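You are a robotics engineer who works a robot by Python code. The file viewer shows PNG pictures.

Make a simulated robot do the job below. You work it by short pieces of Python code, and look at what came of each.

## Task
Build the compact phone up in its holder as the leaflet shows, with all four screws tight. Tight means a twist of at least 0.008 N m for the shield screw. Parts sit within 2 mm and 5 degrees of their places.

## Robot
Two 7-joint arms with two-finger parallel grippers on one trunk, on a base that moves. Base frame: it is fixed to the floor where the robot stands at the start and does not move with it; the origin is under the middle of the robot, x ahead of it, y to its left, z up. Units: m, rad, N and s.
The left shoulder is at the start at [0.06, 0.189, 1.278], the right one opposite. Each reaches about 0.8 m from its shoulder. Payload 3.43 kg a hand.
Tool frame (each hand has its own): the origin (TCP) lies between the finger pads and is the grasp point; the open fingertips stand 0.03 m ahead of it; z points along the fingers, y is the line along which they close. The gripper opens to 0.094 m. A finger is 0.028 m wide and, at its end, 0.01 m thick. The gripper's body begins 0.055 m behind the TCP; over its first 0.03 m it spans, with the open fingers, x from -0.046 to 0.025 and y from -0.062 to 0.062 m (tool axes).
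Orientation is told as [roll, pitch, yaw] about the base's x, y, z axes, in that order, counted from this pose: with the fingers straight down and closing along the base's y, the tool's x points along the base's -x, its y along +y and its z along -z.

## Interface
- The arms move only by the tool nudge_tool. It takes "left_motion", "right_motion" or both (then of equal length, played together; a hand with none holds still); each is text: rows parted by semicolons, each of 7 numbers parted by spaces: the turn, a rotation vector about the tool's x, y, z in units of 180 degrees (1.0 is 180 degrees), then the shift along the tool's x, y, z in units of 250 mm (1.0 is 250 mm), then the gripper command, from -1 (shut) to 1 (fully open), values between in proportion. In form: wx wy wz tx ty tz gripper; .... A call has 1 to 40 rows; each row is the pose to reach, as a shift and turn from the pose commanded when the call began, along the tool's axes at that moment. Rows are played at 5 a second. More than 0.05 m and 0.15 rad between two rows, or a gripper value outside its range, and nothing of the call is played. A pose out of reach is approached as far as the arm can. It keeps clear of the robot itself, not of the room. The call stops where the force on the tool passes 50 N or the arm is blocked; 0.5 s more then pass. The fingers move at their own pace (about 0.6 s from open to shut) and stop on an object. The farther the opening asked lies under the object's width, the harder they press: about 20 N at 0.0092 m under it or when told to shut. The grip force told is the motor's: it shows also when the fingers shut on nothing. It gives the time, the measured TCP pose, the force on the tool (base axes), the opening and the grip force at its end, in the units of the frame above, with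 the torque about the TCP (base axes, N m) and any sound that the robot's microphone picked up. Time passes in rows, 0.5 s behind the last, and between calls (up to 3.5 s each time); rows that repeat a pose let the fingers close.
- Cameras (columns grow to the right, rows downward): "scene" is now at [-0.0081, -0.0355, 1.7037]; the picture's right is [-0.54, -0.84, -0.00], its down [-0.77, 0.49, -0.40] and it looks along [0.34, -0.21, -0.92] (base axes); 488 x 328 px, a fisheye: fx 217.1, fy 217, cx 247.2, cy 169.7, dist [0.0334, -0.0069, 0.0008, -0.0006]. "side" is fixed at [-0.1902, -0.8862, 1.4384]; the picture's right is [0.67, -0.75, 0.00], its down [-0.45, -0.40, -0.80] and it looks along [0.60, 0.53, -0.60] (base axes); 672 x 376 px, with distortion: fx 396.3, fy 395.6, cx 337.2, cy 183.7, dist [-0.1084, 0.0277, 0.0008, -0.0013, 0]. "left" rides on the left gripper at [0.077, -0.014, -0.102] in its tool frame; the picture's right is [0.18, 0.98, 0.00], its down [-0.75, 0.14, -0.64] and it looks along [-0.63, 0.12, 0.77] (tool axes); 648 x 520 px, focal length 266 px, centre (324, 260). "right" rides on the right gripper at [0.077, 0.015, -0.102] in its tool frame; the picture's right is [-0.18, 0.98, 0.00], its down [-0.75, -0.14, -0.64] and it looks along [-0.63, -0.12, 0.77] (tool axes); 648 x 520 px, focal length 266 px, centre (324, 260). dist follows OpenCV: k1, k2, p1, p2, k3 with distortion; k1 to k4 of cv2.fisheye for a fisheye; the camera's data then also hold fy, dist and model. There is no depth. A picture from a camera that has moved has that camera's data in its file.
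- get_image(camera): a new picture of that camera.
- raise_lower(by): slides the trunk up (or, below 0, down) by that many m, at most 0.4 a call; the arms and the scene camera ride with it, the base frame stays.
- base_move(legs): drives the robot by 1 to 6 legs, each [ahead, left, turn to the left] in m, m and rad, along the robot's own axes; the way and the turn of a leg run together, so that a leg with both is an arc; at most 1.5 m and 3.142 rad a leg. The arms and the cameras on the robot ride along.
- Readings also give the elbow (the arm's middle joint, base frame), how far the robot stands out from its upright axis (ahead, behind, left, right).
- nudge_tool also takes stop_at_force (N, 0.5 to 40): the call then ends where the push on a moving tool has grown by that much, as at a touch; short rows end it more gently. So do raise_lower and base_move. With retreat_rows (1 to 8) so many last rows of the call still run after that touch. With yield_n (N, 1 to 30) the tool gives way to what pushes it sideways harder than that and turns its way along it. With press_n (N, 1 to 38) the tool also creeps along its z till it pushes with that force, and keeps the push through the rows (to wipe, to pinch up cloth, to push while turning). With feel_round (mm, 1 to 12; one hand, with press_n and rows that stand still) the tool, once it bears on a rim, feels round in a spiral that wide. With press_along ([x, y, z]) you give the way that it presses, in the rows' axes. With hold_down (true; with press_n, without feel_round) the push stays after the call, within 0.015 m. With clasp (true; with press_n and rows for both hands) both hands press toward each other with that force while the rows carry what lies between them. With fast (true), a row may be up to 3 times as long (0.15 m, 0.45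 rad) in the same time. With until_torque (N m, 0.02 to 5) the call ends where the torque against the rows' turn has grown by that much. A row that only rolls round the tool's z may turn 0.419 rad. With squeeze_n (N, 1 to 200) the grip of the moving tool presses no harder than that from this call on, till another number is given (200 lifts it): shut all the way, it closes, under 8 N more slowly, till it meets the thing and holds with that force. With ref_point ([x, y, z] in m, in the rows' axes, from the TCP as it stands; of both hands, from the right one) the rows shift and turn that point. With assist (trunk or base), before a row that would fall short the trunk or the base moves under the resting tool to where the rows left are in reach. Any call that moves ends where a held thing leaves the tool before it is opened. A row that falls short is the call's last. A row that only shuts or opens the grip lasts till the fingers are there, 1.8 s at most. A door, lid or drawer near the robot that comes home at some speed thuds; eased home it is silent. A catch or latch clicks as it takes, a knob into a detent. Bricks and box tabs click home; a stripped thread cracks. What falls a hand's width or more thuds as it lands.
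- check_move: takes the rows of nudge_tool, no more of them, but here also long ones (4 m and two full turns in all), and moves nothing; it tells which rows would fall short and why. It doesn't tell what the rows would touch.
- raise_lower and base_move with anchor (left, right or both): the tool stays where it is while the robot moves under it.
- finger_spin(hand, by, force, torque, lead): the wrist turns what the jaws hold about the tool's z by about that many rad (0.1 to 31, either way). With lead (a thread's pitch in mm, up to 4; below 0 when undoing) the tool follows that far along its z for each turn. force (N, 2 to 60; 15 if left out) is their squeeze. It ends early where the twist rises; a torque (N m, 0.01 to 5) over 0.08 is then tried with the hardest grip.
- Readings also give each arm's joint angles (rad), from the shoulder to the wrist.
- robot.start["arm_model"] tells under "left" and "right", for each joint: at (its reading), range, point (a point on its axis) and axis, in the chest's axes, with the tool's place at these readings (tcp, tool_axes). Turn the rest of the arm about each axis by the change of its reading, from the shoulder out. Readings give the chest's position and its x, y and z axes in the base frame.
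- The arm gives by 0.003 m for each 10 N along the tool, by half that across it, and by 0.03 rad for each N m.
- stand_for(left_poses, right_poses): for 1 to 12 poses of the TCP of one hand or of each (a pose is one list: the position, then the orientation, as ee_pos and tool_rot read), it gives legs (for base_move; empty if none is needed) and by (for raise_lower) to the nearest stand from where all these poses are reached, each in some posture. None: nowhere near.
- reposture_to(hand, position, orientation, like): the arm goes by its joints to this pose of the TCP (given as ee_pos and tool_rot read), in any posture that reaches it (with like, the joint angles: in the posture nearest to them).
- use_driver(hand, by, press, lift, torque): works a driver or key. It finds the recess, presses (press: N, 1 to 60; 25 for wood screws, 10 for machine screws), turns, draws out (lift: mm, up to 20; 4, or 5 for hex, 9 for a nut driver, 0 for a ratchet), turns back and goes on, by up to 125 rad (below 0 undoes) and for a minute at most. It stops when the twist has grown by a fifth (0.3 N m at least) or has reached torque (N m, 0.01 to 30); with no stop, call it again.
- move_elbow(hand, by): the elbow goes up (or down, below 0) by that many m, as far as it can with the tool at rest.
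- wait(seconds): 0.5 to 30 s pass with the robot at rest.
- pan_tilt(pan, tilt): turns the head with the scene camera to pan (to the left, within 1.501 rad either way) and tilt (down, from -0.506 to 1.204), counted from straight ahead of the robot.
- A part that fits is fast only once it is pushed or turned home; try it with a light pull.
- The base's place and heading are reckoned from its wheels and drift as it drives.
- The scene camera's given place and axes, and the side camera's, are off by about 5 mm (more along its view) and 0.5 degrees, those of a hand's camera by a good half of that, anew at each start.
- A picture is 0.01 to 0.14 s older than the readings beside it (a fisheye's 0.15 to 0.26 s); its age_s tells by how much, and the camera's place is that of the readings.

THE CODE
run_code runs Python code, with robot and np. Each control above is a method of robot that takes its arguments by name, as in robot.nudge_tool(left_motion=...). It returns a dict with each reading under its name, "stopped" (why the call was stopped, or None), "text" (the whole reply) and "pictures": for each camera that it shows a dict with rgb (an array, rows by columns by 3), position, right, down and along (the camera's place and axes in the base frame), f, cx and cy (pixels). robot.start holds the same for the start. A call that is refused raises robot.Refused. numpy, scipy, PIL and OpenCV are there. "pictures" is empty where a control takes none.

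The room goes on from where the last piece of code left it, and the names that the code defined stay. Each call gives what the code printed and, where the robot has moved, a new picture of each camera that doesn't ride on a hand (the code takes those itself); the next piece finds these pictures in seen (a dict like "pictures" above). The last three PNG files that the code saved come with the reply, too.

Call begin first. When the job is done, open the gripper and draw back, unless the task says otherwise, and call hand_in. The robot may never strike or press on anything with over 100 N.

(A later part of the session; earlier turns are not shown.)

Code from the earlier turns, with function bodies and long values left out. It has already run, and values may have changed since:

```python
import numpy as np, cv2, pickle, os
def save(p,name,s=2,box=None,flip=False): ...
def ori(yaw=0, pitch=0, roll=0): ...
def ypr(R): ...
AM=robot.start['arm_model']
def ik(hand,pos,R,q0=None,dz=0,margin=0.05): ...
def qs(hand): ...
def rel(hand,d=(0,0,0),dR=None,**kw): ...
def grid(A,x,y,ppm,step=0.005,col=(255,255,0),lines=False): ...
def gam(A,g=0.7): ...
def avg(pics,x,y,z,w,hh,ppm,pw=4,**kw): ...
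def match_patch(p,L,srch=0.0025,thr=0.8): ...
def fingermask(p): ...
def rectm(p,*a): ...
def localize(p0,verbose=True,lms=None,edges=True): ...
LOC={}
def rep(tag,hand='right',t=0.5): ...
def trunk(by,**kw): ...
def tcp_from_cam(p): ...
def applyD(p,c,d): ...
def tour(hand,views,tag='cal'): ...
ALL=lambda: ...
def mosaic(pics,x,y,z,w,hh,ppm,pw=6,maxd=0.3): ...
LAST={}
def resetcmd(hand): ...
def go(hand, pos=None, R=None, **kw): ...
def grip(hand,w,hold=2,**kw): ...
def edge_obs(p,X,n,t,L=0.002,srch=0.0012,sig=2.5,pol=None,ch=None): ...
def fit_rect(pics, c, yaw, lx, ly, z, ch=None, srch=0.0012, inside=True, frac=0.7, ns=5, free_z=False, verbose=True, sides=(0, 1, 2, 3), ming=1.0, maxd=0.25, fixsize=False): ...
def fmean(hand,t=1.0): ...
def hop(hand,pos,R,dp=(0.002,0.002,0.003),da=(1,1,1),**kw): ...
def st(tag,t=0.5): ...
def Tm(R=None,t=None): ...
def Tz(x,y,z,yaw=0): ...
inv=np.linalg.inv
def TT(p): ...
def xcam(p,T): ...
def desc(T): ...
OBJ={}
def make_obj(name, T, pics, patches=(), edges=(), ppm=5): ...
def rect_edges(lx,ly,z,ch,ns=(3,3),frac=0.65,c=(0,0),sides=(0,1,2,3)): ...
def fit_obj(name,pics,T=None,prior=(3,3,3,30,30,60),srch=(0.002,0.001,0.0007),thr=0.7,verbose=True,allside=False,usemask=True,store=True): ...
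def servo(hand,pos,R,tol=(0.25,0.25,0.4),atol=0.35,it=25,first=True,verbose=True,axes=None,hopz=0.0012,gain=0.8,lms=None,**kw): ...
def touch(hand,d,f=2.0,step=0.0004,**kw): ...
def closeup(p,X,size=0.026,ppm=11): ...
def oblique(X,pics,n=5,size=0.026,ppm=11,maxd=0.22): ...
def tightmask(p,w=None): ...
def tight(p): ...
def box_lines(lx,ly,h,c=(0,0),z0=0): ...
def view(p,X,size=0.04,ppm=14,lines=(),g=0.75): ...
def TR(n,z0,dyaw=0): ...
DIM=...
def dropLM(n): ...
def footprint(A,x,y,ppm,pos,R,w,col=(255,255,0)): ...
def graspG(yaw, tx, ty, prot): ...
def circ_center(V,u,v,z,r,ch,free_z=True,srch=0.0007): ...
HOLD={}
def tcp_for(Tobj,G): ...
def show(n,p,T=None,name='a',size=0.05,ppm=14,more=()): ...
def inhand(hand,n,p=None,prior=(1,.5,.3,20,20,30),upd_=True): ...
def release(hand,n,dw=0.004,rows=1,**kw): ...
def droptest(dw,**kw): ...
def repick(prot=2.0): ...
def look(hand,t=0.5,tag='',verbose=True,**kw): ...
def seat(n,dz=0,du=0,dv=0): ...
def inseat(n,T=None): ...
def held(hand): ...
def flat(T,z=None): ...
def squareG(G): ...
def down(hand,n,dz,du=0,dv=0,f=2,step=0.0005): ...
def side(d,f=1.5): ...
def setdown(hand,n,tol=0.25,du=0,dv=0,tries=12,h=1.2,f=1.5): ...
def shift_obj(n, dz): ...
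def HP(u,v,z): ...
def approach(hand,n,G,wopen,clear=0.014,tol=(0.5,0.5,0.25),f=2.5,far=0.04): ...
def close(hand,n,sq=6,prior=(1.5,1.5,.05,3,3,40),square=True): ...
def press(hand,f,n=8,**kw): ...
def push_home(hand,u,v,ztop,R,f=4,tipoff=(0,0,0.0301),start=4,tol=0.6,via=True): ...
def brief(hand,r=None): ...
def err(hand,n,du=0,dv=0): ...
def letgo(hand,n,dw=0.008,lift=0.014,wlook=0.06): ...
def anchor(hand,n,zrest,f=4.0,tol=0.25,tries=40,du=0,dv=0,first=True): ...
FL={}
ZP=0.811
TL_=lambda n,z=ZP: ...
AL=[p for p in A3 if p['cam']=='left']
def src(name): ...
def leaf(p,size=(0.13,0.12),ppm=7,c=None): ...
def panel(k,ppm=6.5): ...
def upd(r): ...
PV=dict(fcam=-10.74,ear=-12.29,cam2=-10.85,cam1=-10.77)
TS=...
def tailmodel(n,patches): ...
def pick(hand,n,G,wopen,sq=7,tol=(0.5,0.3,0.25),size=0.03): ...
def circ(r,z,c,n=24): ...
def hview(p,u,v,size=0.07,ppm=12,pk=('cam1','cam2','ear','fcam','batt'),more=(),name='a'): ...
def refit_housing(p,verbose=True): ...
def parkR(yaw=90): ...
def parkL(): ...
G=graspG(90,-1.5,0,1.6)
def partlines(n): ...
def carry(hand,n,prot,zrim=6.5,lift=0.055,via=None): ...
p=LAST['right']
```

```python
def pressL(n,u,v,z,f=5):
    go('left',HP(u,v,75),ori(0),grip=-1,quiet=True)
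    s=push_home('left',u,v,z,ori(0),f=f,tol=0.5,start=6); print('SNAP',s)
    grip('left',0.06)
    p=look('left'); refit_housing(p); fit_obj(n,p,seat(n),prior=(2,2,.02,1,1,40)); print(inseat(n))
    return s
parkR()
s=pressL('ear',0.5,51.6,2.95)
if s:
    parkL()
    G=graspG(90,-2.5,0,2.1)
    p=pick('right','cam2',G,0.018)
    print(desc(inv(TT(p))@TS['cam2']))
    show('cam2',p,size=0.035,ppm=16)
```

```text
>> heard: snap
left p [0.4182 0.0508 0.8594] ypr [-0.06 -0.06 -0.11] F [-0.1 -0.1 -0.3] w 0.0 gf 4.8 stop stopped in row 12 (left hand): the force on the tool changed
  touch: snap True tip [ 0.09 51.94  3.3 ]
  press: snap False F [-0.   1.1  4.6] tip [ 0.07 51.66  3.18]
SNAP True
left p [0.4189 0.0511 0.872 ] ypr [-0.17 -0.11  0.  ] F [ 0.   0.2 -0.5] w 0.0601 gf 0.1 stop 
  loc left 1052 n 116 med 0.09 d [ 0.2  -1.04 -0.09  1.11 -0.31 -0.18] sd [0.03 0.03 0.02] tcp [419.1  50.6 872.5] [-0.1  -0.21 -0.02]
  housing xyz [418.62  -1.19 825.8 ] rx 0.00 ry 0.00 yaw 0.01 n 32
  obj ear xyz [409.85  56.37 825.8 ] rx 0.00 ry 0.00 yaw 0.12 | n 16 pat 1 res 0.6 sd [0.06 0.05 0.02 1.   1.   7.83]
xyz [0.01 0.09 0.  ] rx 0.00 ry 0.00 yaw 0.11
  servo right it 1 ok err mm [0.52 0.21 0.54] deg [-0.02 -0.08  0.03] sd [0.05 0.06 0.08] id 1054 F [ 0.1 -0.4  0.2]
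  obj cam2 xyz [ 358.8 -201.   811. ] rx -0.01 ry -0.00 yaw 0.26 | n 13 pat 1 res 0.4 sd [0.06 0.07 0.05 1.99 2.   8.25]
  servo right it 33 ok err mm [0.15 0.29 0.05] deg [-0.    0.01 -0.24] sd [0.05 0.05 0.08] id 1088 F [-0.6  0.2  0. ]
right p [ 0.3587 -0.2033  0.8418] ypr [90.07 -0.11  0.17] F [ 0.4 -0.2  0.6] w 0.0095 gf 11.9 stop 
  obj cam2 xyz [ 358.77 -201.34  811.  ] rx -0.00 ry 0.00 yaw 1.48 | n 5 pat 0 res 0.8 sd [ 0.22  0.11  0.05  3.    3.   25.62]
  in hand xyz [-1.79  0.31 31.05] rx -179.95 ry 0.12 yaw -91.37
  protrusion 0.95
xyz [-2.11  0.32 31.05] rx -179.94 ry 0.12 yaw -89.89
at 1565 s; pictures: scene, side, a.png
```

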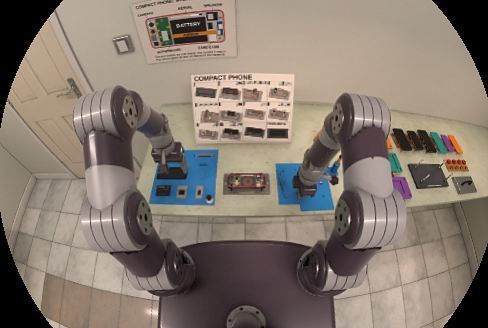

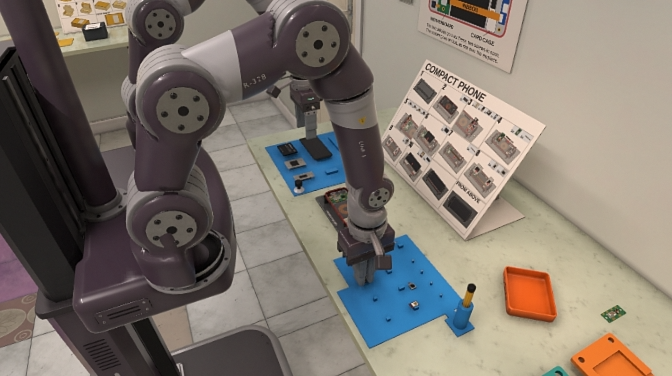

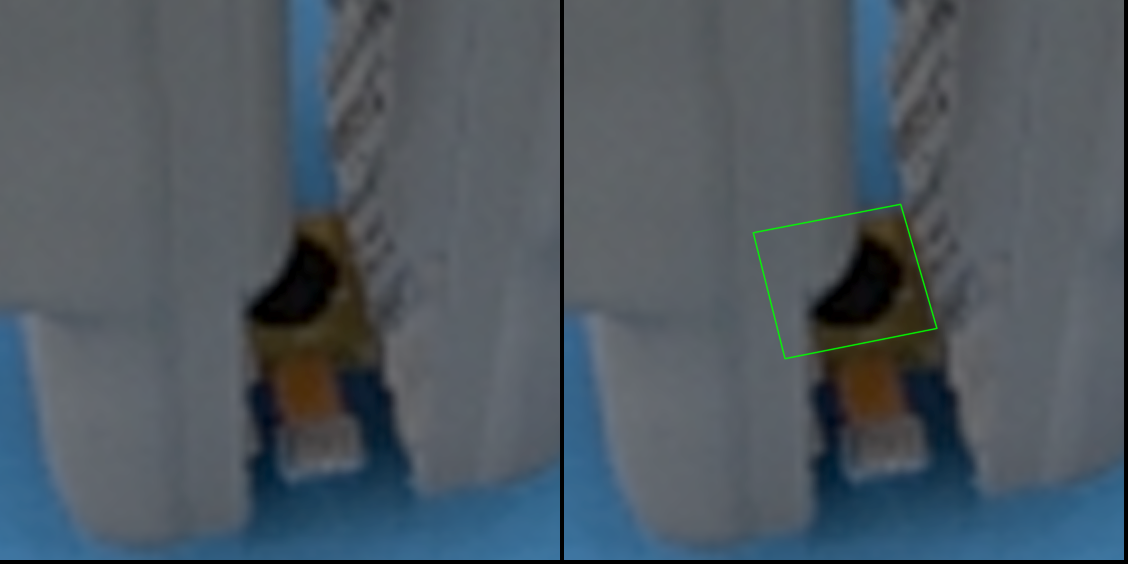

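```python
def regrip(hand,n,G,wopen,sq=7,pmin=1.8,pmax=2.8,tries=5,tol=(0.6,0.4,0.35)):
    for k in range(tries):
        grip(hand,wopen,hold=3); p=look(hand,verbose=False); fit_obj(n,tight(p),flat(OBJ[n]['T'],OBJ[n]['T0'][2,3]),prior=(2,2,.05,2,2,30))
        pos,R=tcp_for(OBJ[n]['T'],G); servo(hand,pos,R,tol=tol,axes=R,atol=0.5,first=False,it=30)
        p=close(hand,n,sq); prot=HOLD[hand][2,3]*1e3-30.1; print('  protrusion %.2f'%prot)
        if pmin<prot<pmax: break
    return p
p=regrip('right','cam2',graspG(90,-2.5,0,2.2),0.018)
show('cam2',p,size=0.035,ppm=16)
```

```text
right p [ 0.3586 -0.2031  0.8421] ypr [90.07 -0.11  0.29] F [ 0.7 -0.9  0.4] w 0.0183 gf 0.1 stop 
  obj cam2 xyz [ 358.94 -201.37  811.  ] rx 0.01 ry -0.00 yaw 0.02 | n 13 pat 1 res 0.5 sd [0.06 0.07 0.05 1.99 2.   8.35]
  servo right it 1 ok err mm [-0.06  0.07  0.05] deg [-0.12  0.19  0.06] sd [0.06 0.05 0.08] id 1092 F [-0.3  0.1  1. ]
right p [ 0.3585 -0.2034  0.8428] ypr [90.07 -0.11  0.06] F [0.6 0.5 0.6] w 0.0094 gf 11.7 stop 
  obj cam2 xyz [ 358.76 -201.18  811.  ] rx 0.01 ry -0.00 yaw 0.82 | n 5 pat 0 res 0.2 sd [ 0.22  0.09  0.05  3.    3.   25.06]
  in hand xyz [-2.42  0.12 31.78] rx -179.95 ry -0.00 yaw -90.69
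  protrusion 1.68
right p [ 0.3583 -0.2037  0.8431] ypr [90.07 -0.11  0.17] F [ 0.5  0.6 -0.6] w 0.0185 gf 0.1 stop 
  obj cam2 xyz [ 358.64 -201.91  811.  ] rx 0.01 ry -0.00 yaw 0.21 | n 14 pat 1 res 0.6 sd [0.06 0.06 0.05 1.99 2.   8.36]
  servo right it 0 ok err mm [-0.02  0.46 -0.15] deg [-0.06  0.05 -0.06] sd [0.05 0.05 0.08] id 1095 F [-0.1 -0.2 -0.2]
right p [ 0.3595 -0.2034  0.8431] ypr [90.07 -0.11  0.29] F [0.3 0.3 0.4] w 0.0093 gf 11.9 stop 
  obj cam2 xyz [ 359.08 -201.16  811.  ] rx 0.01 ry -0.00 yaw 0.95 | n 5 pat 0 res 0.1 sd [ 0.22  0.1   0.05  3.    3.   24.92]
  in hand xyz [-2.48  0.11 32.38] rx -179.84 ry 0.20 yaw -90.85
  protrusion 2.28
at 1576 s; pictures: scene, side, a.png
```

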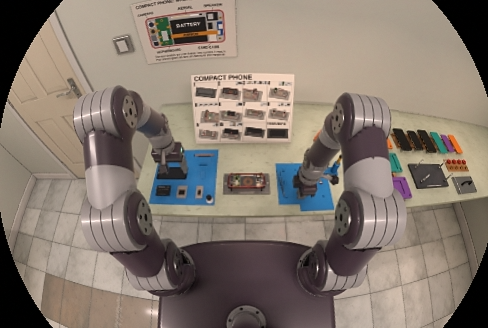

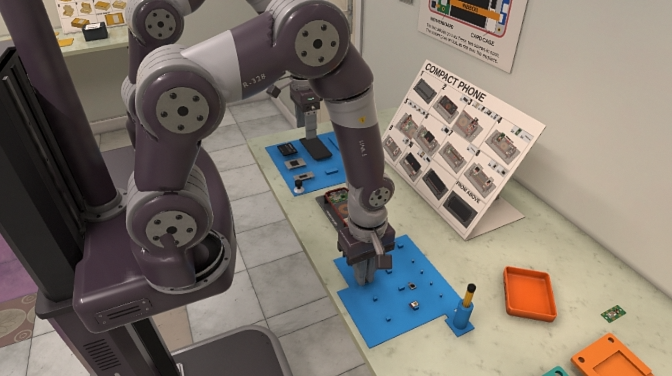

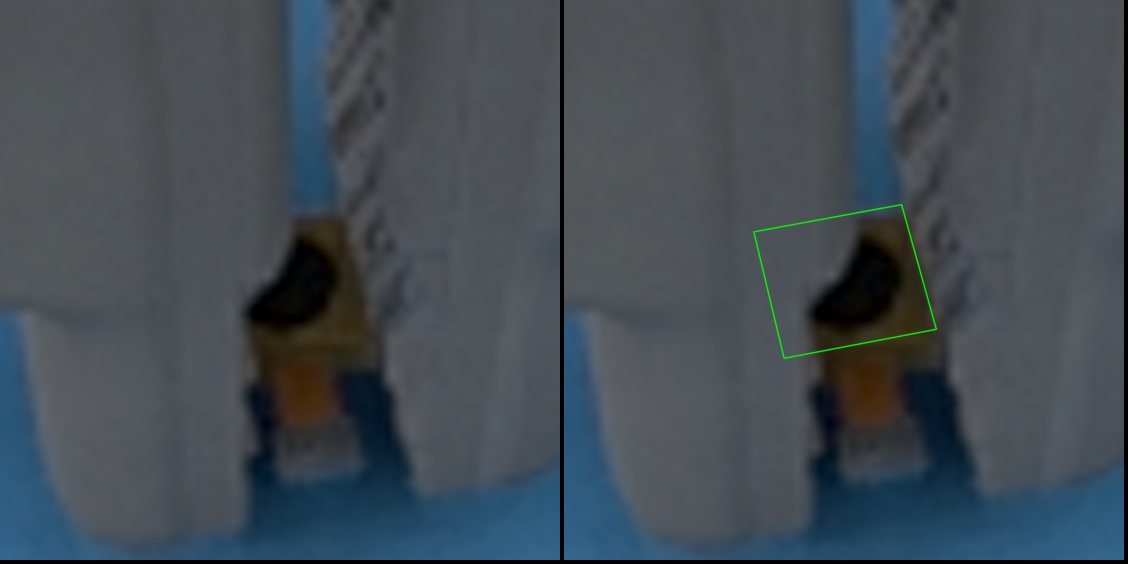

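```python
HOLD['right']=graspG(90,-2.45,0.04,2.25)
p=carry('right','cam2',2.25)
e=err('right','cam2'); 
letgo('right','cam2',dw=0.006,wlook=0.05)
p=LAST['right']; hview(p,2,52,0.04,18,more=[(OBJ['cam2']['T'],partlines('cam2'),(0,255,0))])
```

```text
obj cam2 xyz [ 359.07 -202.34  819.08] rx -0.17 ry 0.28 yaw 0.06 | n 4 pat 0 res 0.4 sd [ 0.21  0.21  0.29 19.31 19.92 27.34]
  in hand xyz [-2.6   0.12 32.32] rx 179.89 ry -0.06 yaw -90.02 w 0.0093
  servo right it 3 ok err mm [ 0.38 -0.17 -0.16] deg [-0.18 -0.18 -0.03] sd [0.03 0.03 0.03] id 1101 F [-0.1  0.2  0.3]
  housing xyz [418.57  -1.13 825.8 ] rx 0.00 ry 0.00 yaw 0.00 n 20
  obj cam2 xyz [422.96  54.28 835.59] rx -0.08 ry -0.18 yaw 0.49 | n 5 pat 0 res 0.1 sd [ 0.2   0.21  0.29 19.29 19.91 21.81]
  in hand xyz [-2.24  0.11 32.39] rx -179.90 ry 0.00 yaw -90.52 w 0.0093
  anchored after 25 err [ 0.16 -0.01  4.3 ] F [1.3 0.1 2.5] rms [0.58 0.44 4.27 1.21 1.19 3.74]
  obj cam2 xyz [422.7   54.72 830.05] rx 0.49 ry -0.13 yaw 0.43 | n 5 pat 0 res 0.1 sd [ 0.2   0.21  0.29 19.29 19.91 21.9 ]
  in hand xyz [-2.22  0.05 32.4 ] rx -179.88 ry -0.01 yaw -90.45 w 0.0091
  hand shift [ 0.21  0.31 -0.03]
right p [0.4229 0.0523 0.8749] ypr [90.18  0.34 -0.06] F [ 0.1  0.1 -0.6] w 0.05 gf 0.1 stop 
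  housing xyz [418.74  -0.95 825.8 ] rx 0.00 ry 0.00 yaw 0.11 n 21
  obj cam2 xyz [422.39  55.28 825.8 ] rx 0.01 ry -0.00 yaw 1.99 | n 14 pat 1 res 0.5 sd [0.06 0.07 0.05 1.99 2.   9.55]
  landed xyz [-0.17  0.27  0.  ] rx 0.01 ry -0.00 yaw 1.88
at 1614 s; pictures: scene, side, a.png
```

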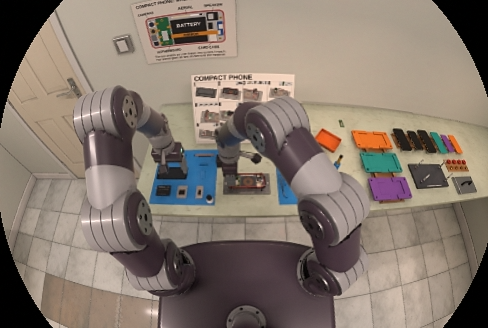

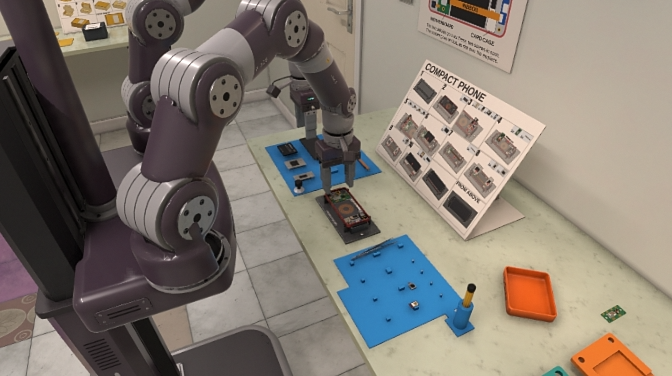

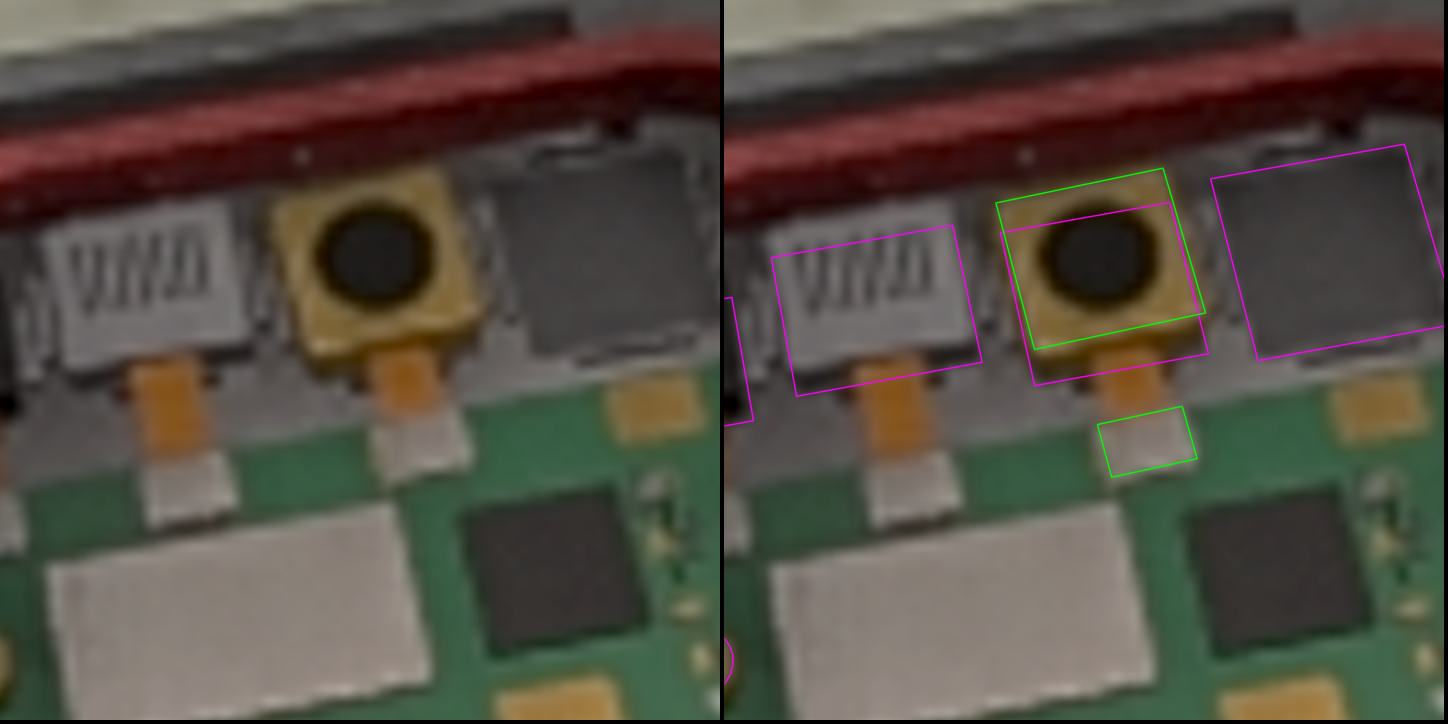

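```python
parkR()
s=pressL('cam2',4,51.6,3.9)
parkL()
print(qs('right'))
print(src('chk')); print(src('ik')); 
```

```text
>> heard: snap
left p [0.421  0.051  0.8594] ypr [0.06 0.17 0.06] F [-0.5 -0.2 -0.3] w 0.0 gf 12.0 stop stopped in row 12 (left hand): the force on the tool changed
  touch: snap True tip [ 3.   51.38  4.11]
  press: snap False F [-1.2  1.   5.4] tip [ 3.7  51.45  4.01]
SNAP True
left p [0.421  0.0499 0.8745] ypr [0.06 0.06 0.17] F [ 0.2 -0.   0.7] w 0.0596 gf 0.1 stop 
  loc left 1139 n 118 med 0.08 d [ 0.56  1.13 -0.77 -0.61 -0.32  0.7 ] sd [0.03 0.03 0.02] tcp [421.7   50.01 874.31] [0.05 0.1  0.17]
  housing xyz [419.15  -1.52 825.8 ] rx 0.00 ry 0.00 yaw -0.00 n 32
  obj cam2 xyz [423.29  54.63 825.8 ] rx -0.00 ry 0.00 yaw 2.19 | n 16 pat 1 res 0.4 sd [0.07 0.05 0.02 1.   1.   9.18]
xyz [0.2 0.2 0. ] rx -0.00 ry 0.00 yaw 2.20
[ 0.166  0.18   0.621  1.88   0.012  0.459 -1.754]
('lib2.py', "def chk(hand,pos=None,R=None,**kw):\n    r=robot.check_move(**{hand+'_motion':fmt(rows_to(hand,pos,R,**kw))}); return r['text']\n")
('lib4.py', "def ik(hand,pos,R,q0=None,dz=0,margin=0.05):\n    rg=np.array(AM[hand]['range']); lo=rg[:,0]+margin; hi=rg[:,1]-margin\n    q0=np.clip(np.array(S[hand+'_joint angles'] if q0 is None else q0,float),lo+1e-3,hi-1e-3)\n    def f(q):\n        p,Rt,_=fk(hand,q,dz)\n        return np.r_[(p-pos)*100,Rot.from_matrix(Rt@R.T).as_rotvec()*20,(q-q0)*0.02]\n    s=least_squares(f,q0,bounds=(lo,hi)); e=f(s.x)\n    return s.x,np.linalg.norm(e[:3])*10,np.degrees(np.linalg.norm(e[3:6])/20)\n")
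at 1638 s; pictures: scene, side
```

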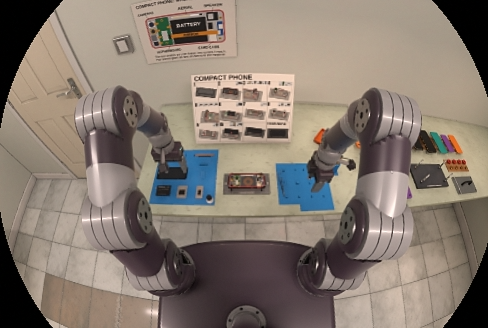

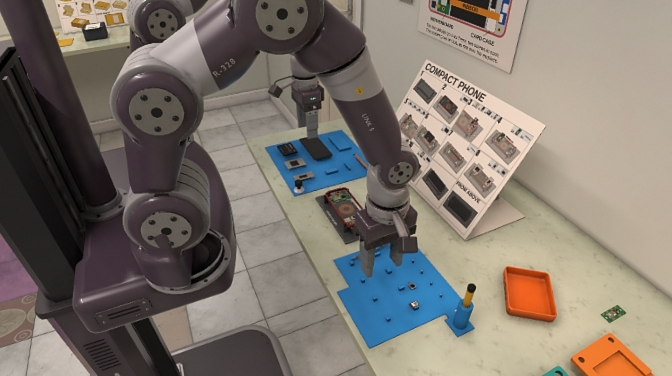

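```python
print(AM['right']['range'])
print([(LOC[k]['id'],np.round(LOC[k]['q'],2),np.round(ypr(LOC[k]['tcpv'][1]))) for k in (1129,1100,1092,1021) if k in LOC])
q0=qs('right')
for nm,pos,yaws in (('mat',[0.444,-0.256,0.836],(1.6,181.6,-178.4)),('hold',HP(14,56,36.6),(0,180,-180))):
    for y in yaws:
        q=q0.copy(); q[6]=np.clip(-np.radians(y)-q[0],-2.95,2.95)
        r=ik('right',np.array(pos),ori(y),q); print(nm,y,np.round(r[0],2),np.round(r[1:],2))
```

```text
[[-2.25147, 2.25147], [-0.31416, 2.70526], [-0.45379, 1.65806], [0.03491, 2.56563], [-2.86234, 2.86234], [-2.00713, 0.95993], [-3.00197, 3.00197]]
[(1129, array([-0.58,  0.62,  0.49,  1.42,  0.01,  0.6 , -0.99]), array([90.,  0., -0.])), (1100, array([-0.58,  0.62,  0.49,  1.42, -0.01,  0.62, -0.98]), array([90., -0., -0.])), (1092, array([ 0.05,  0.31,  0.74,  1.86, -0.01,  0.24, -1.62]), array([90., -0.,  0.])), (1021, array([ 0.36,  0.35,  0.7 ,  1.8 , -0.  ,  0.28, -1.94]), array([90., -0., -0.]))]
mat 1.6 [ 0.18  0.57  0.58  1.55  0.    0.44 -0.21] [0. 0.]
mat 181.6 [ 0.12  0.97 -0.21  2.08 -0.33  0.27 -2.95] [4.82 5.92]
mat -178.4 [0.18 0.57 0.58 1.55 0.   0.44 2.93] [0. 0.]
hold 0 [-0.57  0.67  0.45  1.38  0.    0.64  0.57] [0. 0.]
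hold 180 [-0.57  0.67  0.45  1.38  0.    0.64 -2.57] [0. 0.]
hold -180 [-0.49  0.95 -0.21  2.02  0.66  0.27  2.95] [16.41 13.87]
at 1638 s; pictures: none, as the robot has not moved
```

```python
go('right',[0.40,-0.24,0.91],ori(1.6),quiet=True)
G=graspG(180,3,0,2.9); print(tcp_for(OBJ['cam1']['T'],G))
p=pick('right','cam1',G,0.018)
show('cam1',p,size=0.035,ppm=16)
```

```text
(array([ 0.4439, -0.2558,  0.8358]), array([[-0.9996, -0.0279,  0.    ],
       [-0.0279,  0.9996,  0.    ],
       [ 0.    ,  0.    , -1.    ]]))
  servo right it 2 ok err mm [ 0.19 -0.11  0.42] deg [ 0.03 -0.09  0.31] sd [0.03 0.04 0.02] id 1142 F [-0.1 -0.5 -0.2]
  obj cam1 xyz [ 441.03 -255.95  802.85] rx -0.00 ry 0.00 yaw -178.74 | n 7 pat 1 res 1.2 sd [ 0.09  0.08  0.05  2.    2.   11.88]
  servo right it 29 ok err mm [-0.21  0.15 -0.07] deg [0.05 0.04 0.14] sd [0.02 0.04 0.02] id 1172 F [-0.5 -0.4  0.2]
right p [ 0.4448 -0.2567  0.8338] ypr [1.43 0.11 0.06] F [-0.   0.3  0. ] w 0.0118 gf 7.0 stop 
  obj cam1 xyz [ 441.22 -255.95  802.85] rx 0.00 ry -0.00 yaw -178.72 | n 1 pat 0 res 0.0 sd [ 0.17  1.5   0.05  3.    3.   39.91]
  in hand xyz [ 3.11 -0.02 32.61] rx -179.94 ry 0.14 yaw 0.14
  protrusion 2.51
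at 1671 s; pictures: scene, side, a.png
```

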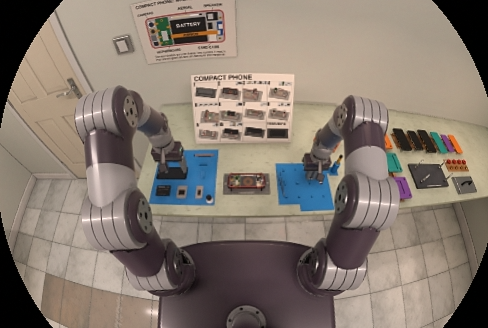

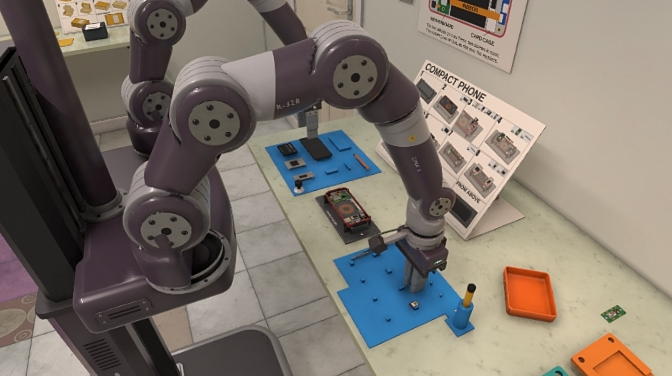

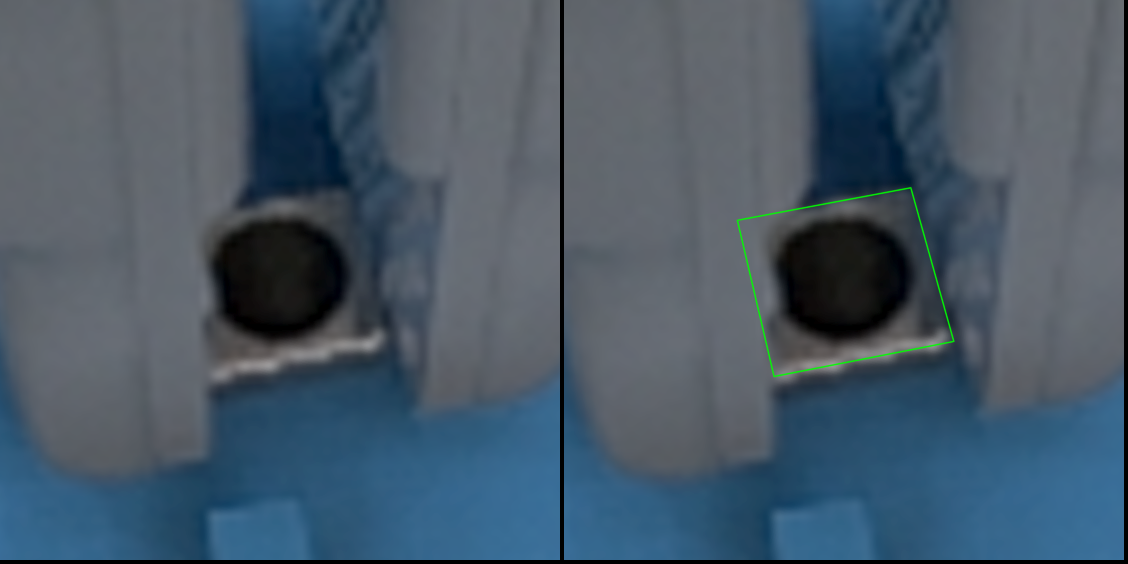

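```python
HOLD['right']=graspG(180,3.25,0,2.51)
def via():
    go('right',[0.41,-0.17,0.93],ori(0),quiet=True); go('right',[0.41,-0.08,0.93],ori(90),quiet=True); go('right',[0.425,0.02,0.92],ori(150),quiet=True)
p=carry('right','cam1',2.51,lift=0.07,via=via)
hview(p,12,50,0.05,14,more=[(held('right'),partlines('cam1'),(0,255,0))])
```

```text
obj cam1 xyz [ 440.84 -255.94  811.31] rx -0.05 ry 0.15 yaw -178.56 | n 1 pat 0 res 0.0 sd [ 0.24  0.5   0.3  19.99 20.   29.92]
  in hand xyz [ 3.12  0.   32.6 ] rx -180.00 ry 0.00 yaw -0.02 w 0.0118
  servo right it 2 ok err mm [-0.24 -0.36  0.21] deg [0.12 0.09 0.03] sd [0.03 0.03 0.03] id 1177 F [-0.2  0.1  0.1]
  housing xyz [418.99  -1.54 825.8 ] rx 0.00 ry 0.00 yaw -0.03 n 24
  obj cam1 xyz [436.14  54.17 836.  ] rx 0.12 ry 0.09 yaw 0.01 | n 1 pat 0 res 0.0 sd [ 0.24  0.5   0.3  19.99 20.   29.92]
  in hand xyz [ 3.34  0.   32.62] rx 180.00 ry -0.00 yaw 0.01 w 0.0118
  anchored after 0 err [0.04 0.19 4.09] F [ 0.4 -0.6  3.1] rms [0.04 0.19 4.09 0.42 0.62 3.07]
  obj cam1 xyz [436.4   54.99 829.88] rx 0.04 ry -0.26 yaw 0.00 | n 1 pat 0 res 0.0 sd [ 0.24  0.5   0.3  19.99 20.   29.92]
  in hand xyz [ 3.5   0.   32.62] rx 179.99 ry -0.00 yaw 0.03 w 0.0118
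at 1689 s; pictures: scene, side, a.png
```

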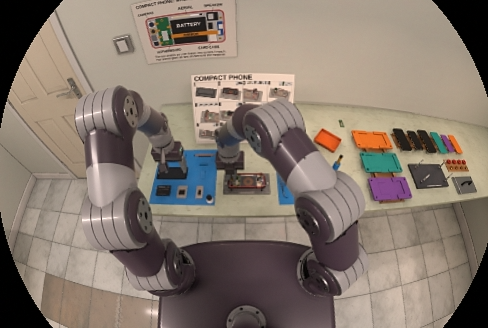

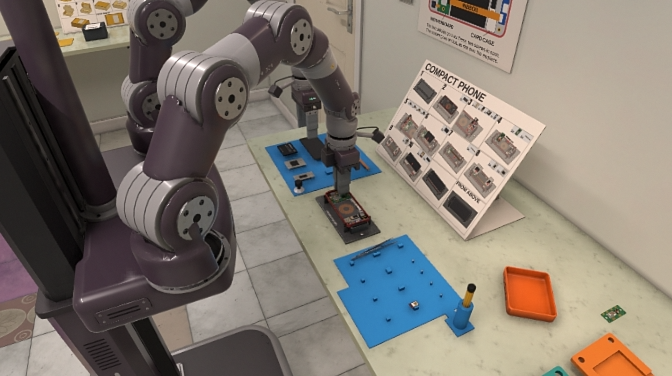

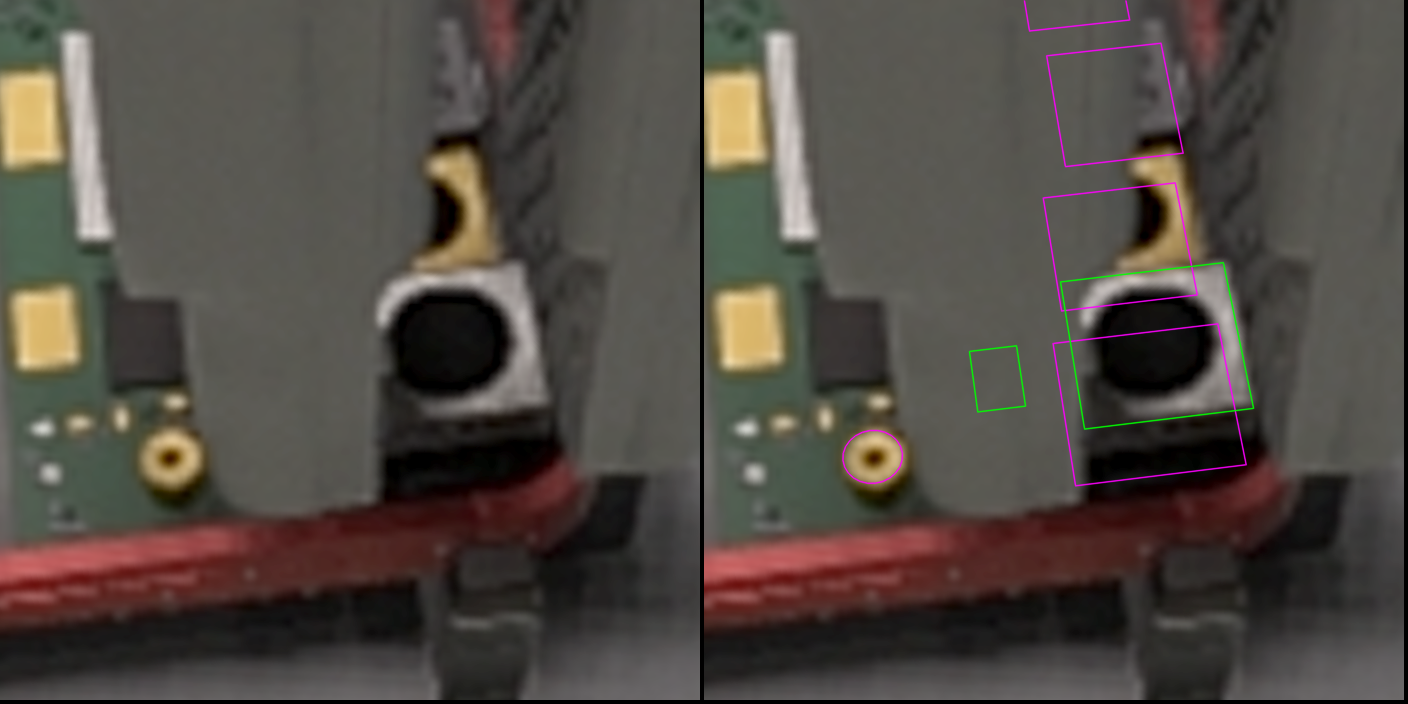

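```python
letgo('right','cam1',dw=0.006,wlook=0.05)
p=LAST['right']; hview(p,14,52,0.04,18,more=[(OBJ['cam1']['T'],partlines('cam1'),(0,255,0))])
```

```text
hand shift [-0.07 -0.11 -0.06]
right p [0.4341 0.0557 0.8765] ypr [179.97  -0.06   0.  ] F [0.3 0.3 0.6] w 0.0499 gf 0.0 stop 
  housing xyz [418.89  -0.91 825.8 ] rx 0.00 ry 0.00 yaw -0.01 n 31
  obj cam1 xyz [436.17  55.09 825.8 ] rx -0.00 ry 0.00 yaw -1.71 | n 16 pat 1 res 0.5 sd [ 0.08  0.05  0.05  2.    2.   10.23]
  landed xyz [0.09 0.02 0.  ] rx -0.00 ry 0.00 yaw -1.70
at 1693 s; pictures: scene, side, a.png
```

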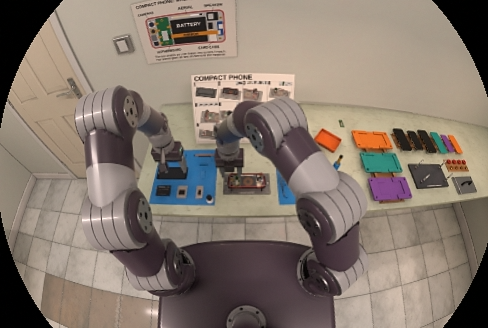

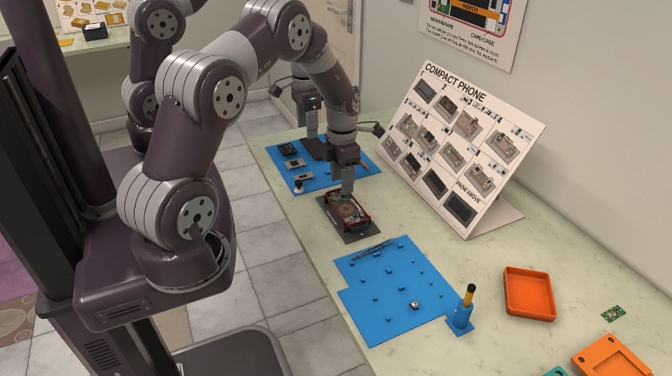

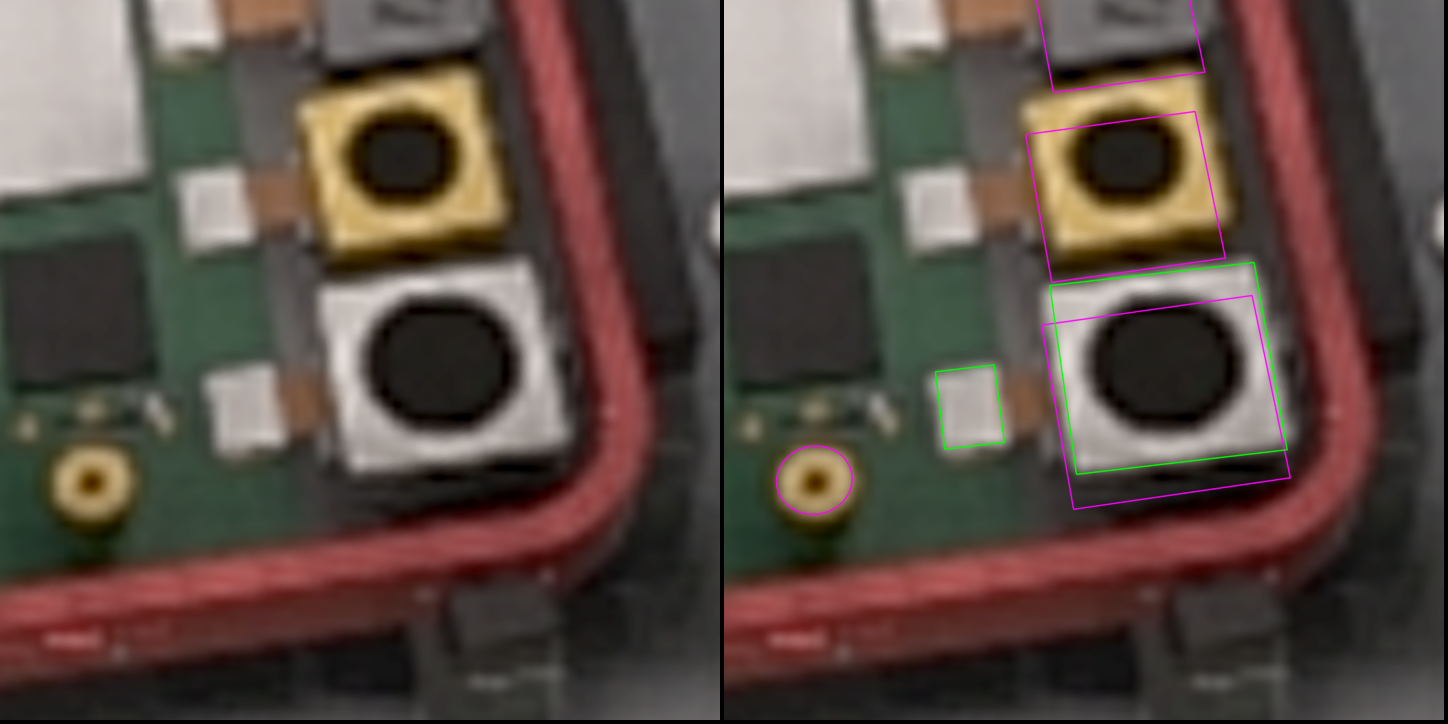

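```python
rel('right',[0,0,0.04],quiet=True); go('right',[0.41,-0.08,0.93],ori(90),quiet=True); parkR(0)
s=pressL('cam1',9,51.4,4.6)
p=LAST['left']; hview(p,0,45,0.07,10,pk=(),name='b')
print(np.round(FL['batt'] if 'batt' in FL else FL['battery'],4), list(FL), len(AL))
nb='batt' if 'batt' in FL else 'battery'
x,y=FL[nb][:2]
A=avg(AL,x,y+0.004,FL[nb][5],0.085,0.06,12); A=A[0] if isinstance(A,tuple) else A
save(grid(gam(np.clip(A,0,255).astype(np.uint8),0.7),x,y+0.004,12,0.005),'a',1)
```

```text
>> heard: snap
left p [0.4252 0.0514 0.8599] ypr [ 0.17 -0.11 -0.11] F [-0.   0.1  0.6] w 0.0001 gf 0.2 stop stopped in row 14 (left hand): the force on the tool changed
  touch: snap True tip [ 8.   52.3   4.37]
  press: snap False F [-0.5  1.2  4.7] tip [ 8.91 52.42  4.25]
SNAP True
left p [0.4278 0.053  0.874 ] ypr [ 0.11  0.4  -0.17] F [ 0.4 -0.4 -0.1] w 0.0602 gf 0.0 stop 
  loc left 1191 n 108 med 0.06 d [ 0.91  1.43 -0.74 -0.17 -0.13  1.83] sd [0.03 0.03 0.02] tcp [427.34  52.28 873.18] [ 0.15  0.26 -0.14]
  housing xyz [419.08  -1.41 825.8 ] rx 0.00 ry 0.00 yaw -0.02 n 32
  obj cam1 xyz [436.29  54.68 825.8 ] rx -0.00 ry 0.00 yaw 0.40 | n 16 pat 1 res 1.3 sd [ 0.08  0.06  0.02  1.    1.   10.31]
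xyz [0.01 0.11 0.  ] rx -0.00 ry 0.00 yaw 0.42
[0.3825 0.3264 0.0356 0.0451 0.059  0.8144] ['board', 'aerial', 'ribbon', 'shieldL', 'shieldS', 'screen', 'batt'] 30
at 1719 s; pictures: scene, side, b.png, a.png
```

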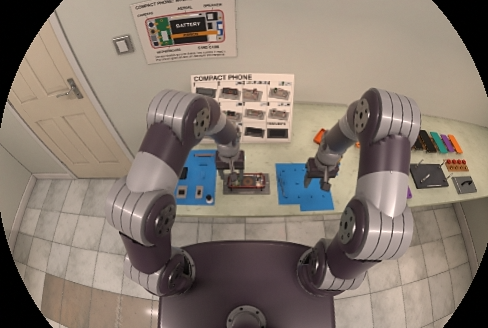

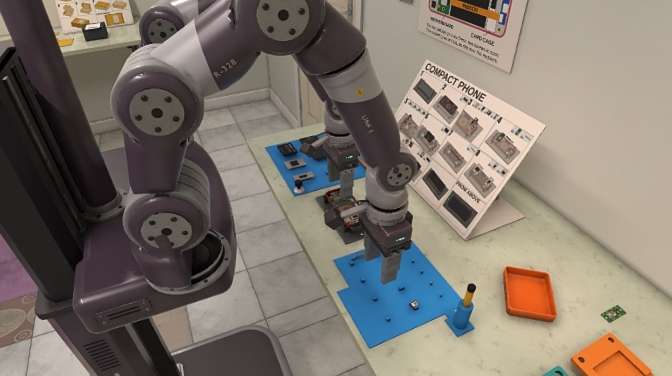

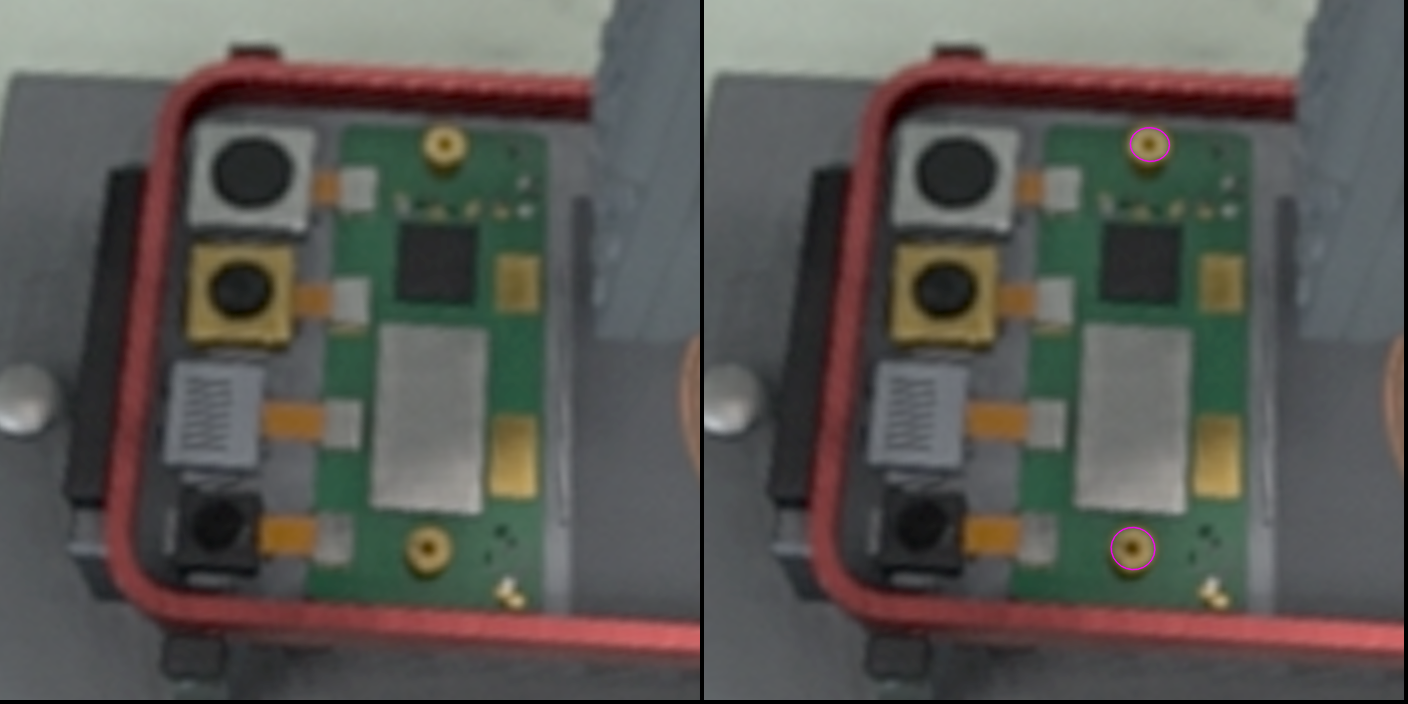

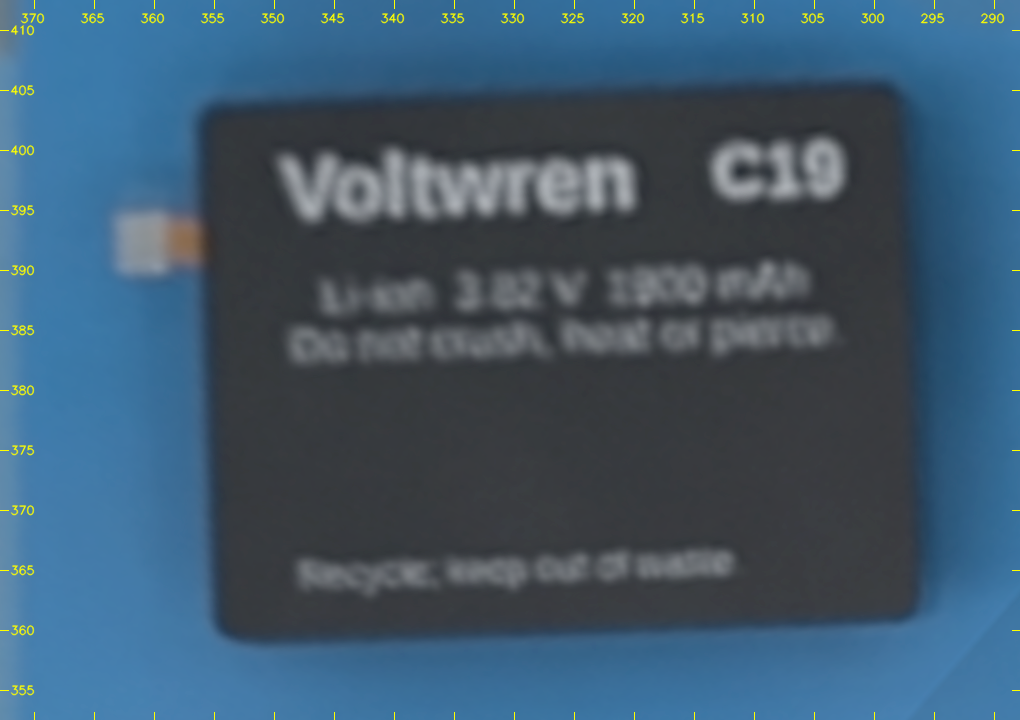

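```python
r=fit_rect(AL,FL['batt'][:2],2.04,0.045,0.059,0.8145,free_z=True)
Tb=Tz(r[0],r[1],ZP,np.degrees(r[2])); cpl=(Tb@[0.0113,0.0346,0,1])[:2]
fit_rect(AL,cpl,2.04,0.005,0.004,0.8133,free_z=True,frac=0.4,ns=3)
DIM['batt']=(45.0,59.0,3.5)
make_obj('batt',Tb,AL,[(15,17,3.5,10),(15,3,3.5,10),(15,-18,3.5,10),(4,15,3.5,10),(4,0,3.5,10),(4,-15,3.5,10),(-18,14,3.5,7),(-18,0,3.5,7),(-18,-9,3.5,7)],rect_edges(45,59,3.5,None,ns=(2,3),frac=0.6))
print(len(OBJ['batt']['L']))
rel('left',[0,0,0.05],quiet=True)
G=graspG(0,-6.5,0,2.2); print(tcp_for(Tb,G))
p=approach('left','batt',G,0.067,tol=(0.5,0.3,0.3))
show('batt',p,size=0.09,ppm=8)
```

```text
rect c [382.49 326.4 ] yaw 2.02 size [45.04 59.03] z 814.40 n [24 15 31  5] mad 0.05
  rect c [392.82 361.75] yaw 3.44 size [4.59 4.03] z 813.28 n [ 9  3 14  0] mad 0.05
9
(array([0.376 , 0.3262, 0.8433]), array([[-0.9994, -0.0353,  0.    ],
       [-0.0353,  0.9994,  0.    ],
       [ 0.    ,  0.    , -1.    ]]))
  servo left it 0 ok err mm [ 0.53 -0.13  0.9 ] deg [-0.14  0.23 -0.29] sd [0.03 0.04 0.03] id 1192 F [-0.2 -0.4 -0.3]
  obj batt xyz [382.69 326.25 810.99] rx 0.02 ry 0.05 yaw 2.07 | n 25 pat 9 res 0.4 sd [0.04 0.03 0.05 1.86 1.79 1.68]
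  servo left it 2 ok err mm [0.03 0.25 0.28] deg [-0.16 -0.16  0.13] sd [0.03 0.04 0.03] id 1195 F [-0.7 -0.1 -0.4]
at 1729 s; pictures: scene, side, a.png
```

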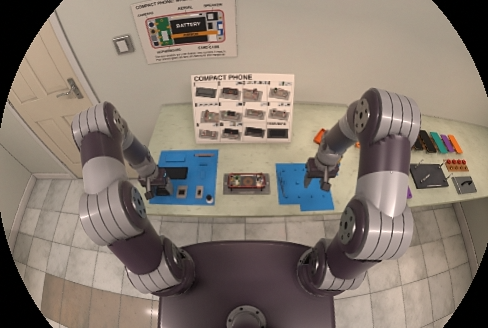

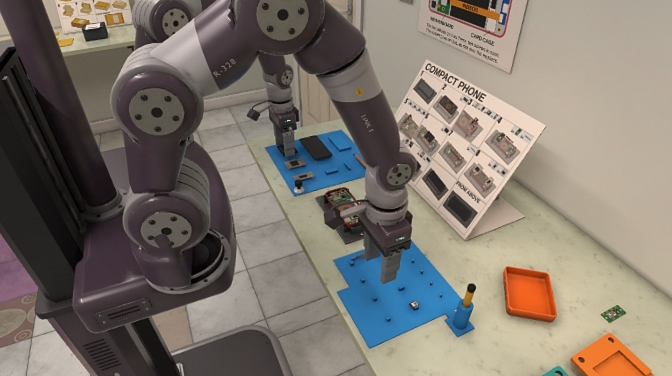

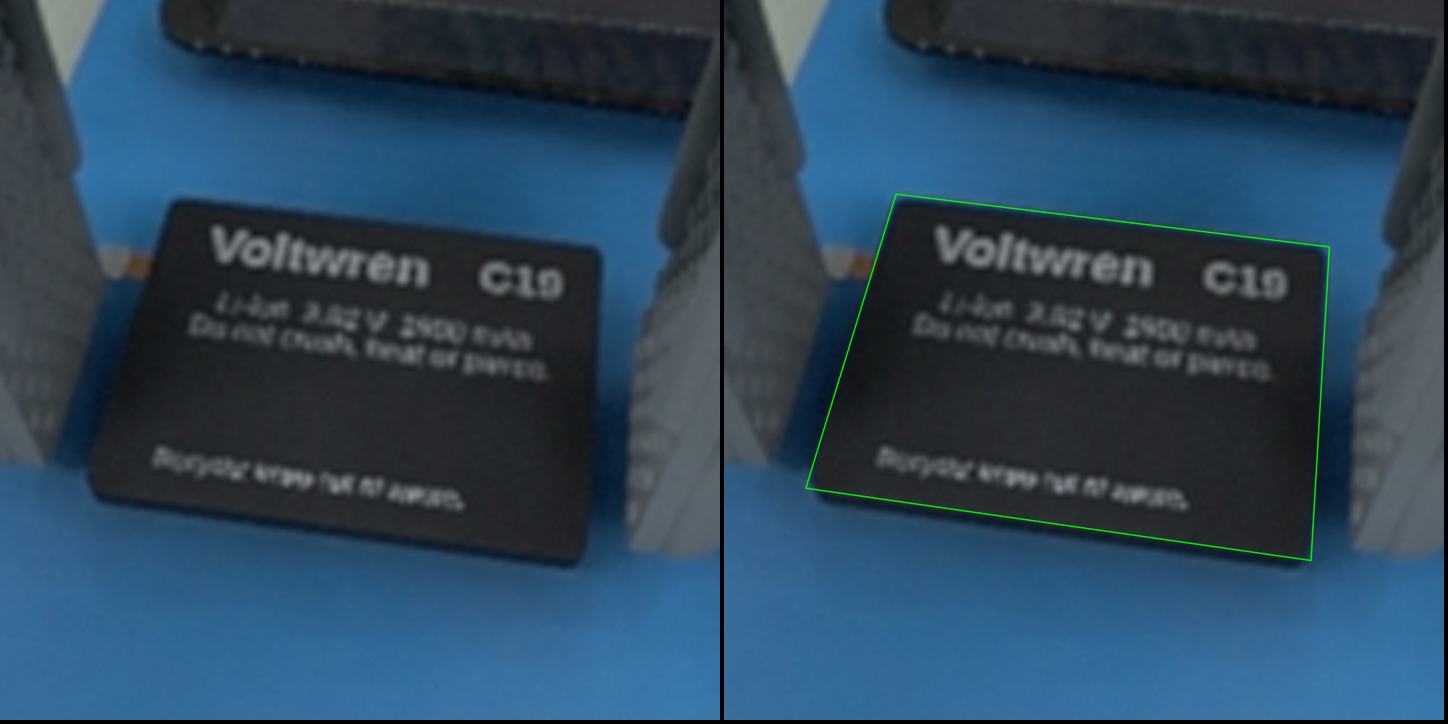

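```python
G=graspG(0,-6.5,0,1.9); pos,R=tcp_for(OBJ['batt']['T'],G)
p=servo('left',pos,R,tol=(0.5,0.35,0.25),axes=R,atol=0.4,first=False,it=40)
p=close('left','batt',7); print('prot',HOLD['left'][2,3]*1e3-30.1); G0=HOLD['left'].copy()
if HOLD['left'][2,3]*1e3-30.1<2.45:
    rel('left',[0,0,0.005],step=0.002,quiet=True)
    p=inhand('left','batt',upd_=False); show('batt',p,size=0.09,ppm=8)
```

```text
servo left it 5 ok err mm [-0.18 -0.06 -0.  ] deg [-0.21 -0.18  0.12] sd [0.03 0.04 0.03] id 1201 F [-0.1 -0.3 -0.1]
left p [0.3763 0.3254 0.8424] ypr [ 2.06 -0.06  0.06] F [ 0.7 -0.6  1. ] w 0.0586 gf 5.6 stop 
  obj batt xyz [383.48 326.46 811.01] rx -0.02 ry 0.02 yaw 2.19 | n 22 pat 9 res 0.5 sd [0.04 0.03 0.05 2.49 2.28 1.74]
  in hand xyz [-6.98  0.03 31.41] rx 179.86 ry 0.07 yaw -179.98
prot 1.3135552746436225
  obj batt xyz [382.99 325.83 815.37] rx -0.10 ry 0.09 yaw 2.19 | n 22 pat 9 res 0.5 sd [0.14 0.04 0.21 4.42 4.28 1.93]
  in hand xyz [-6.91  0.01 31.3 ] rx 179.76 ry -0.07 yaw -179.96 w 0.0586
at 1737 s; pictures: scene, side, a.png
```

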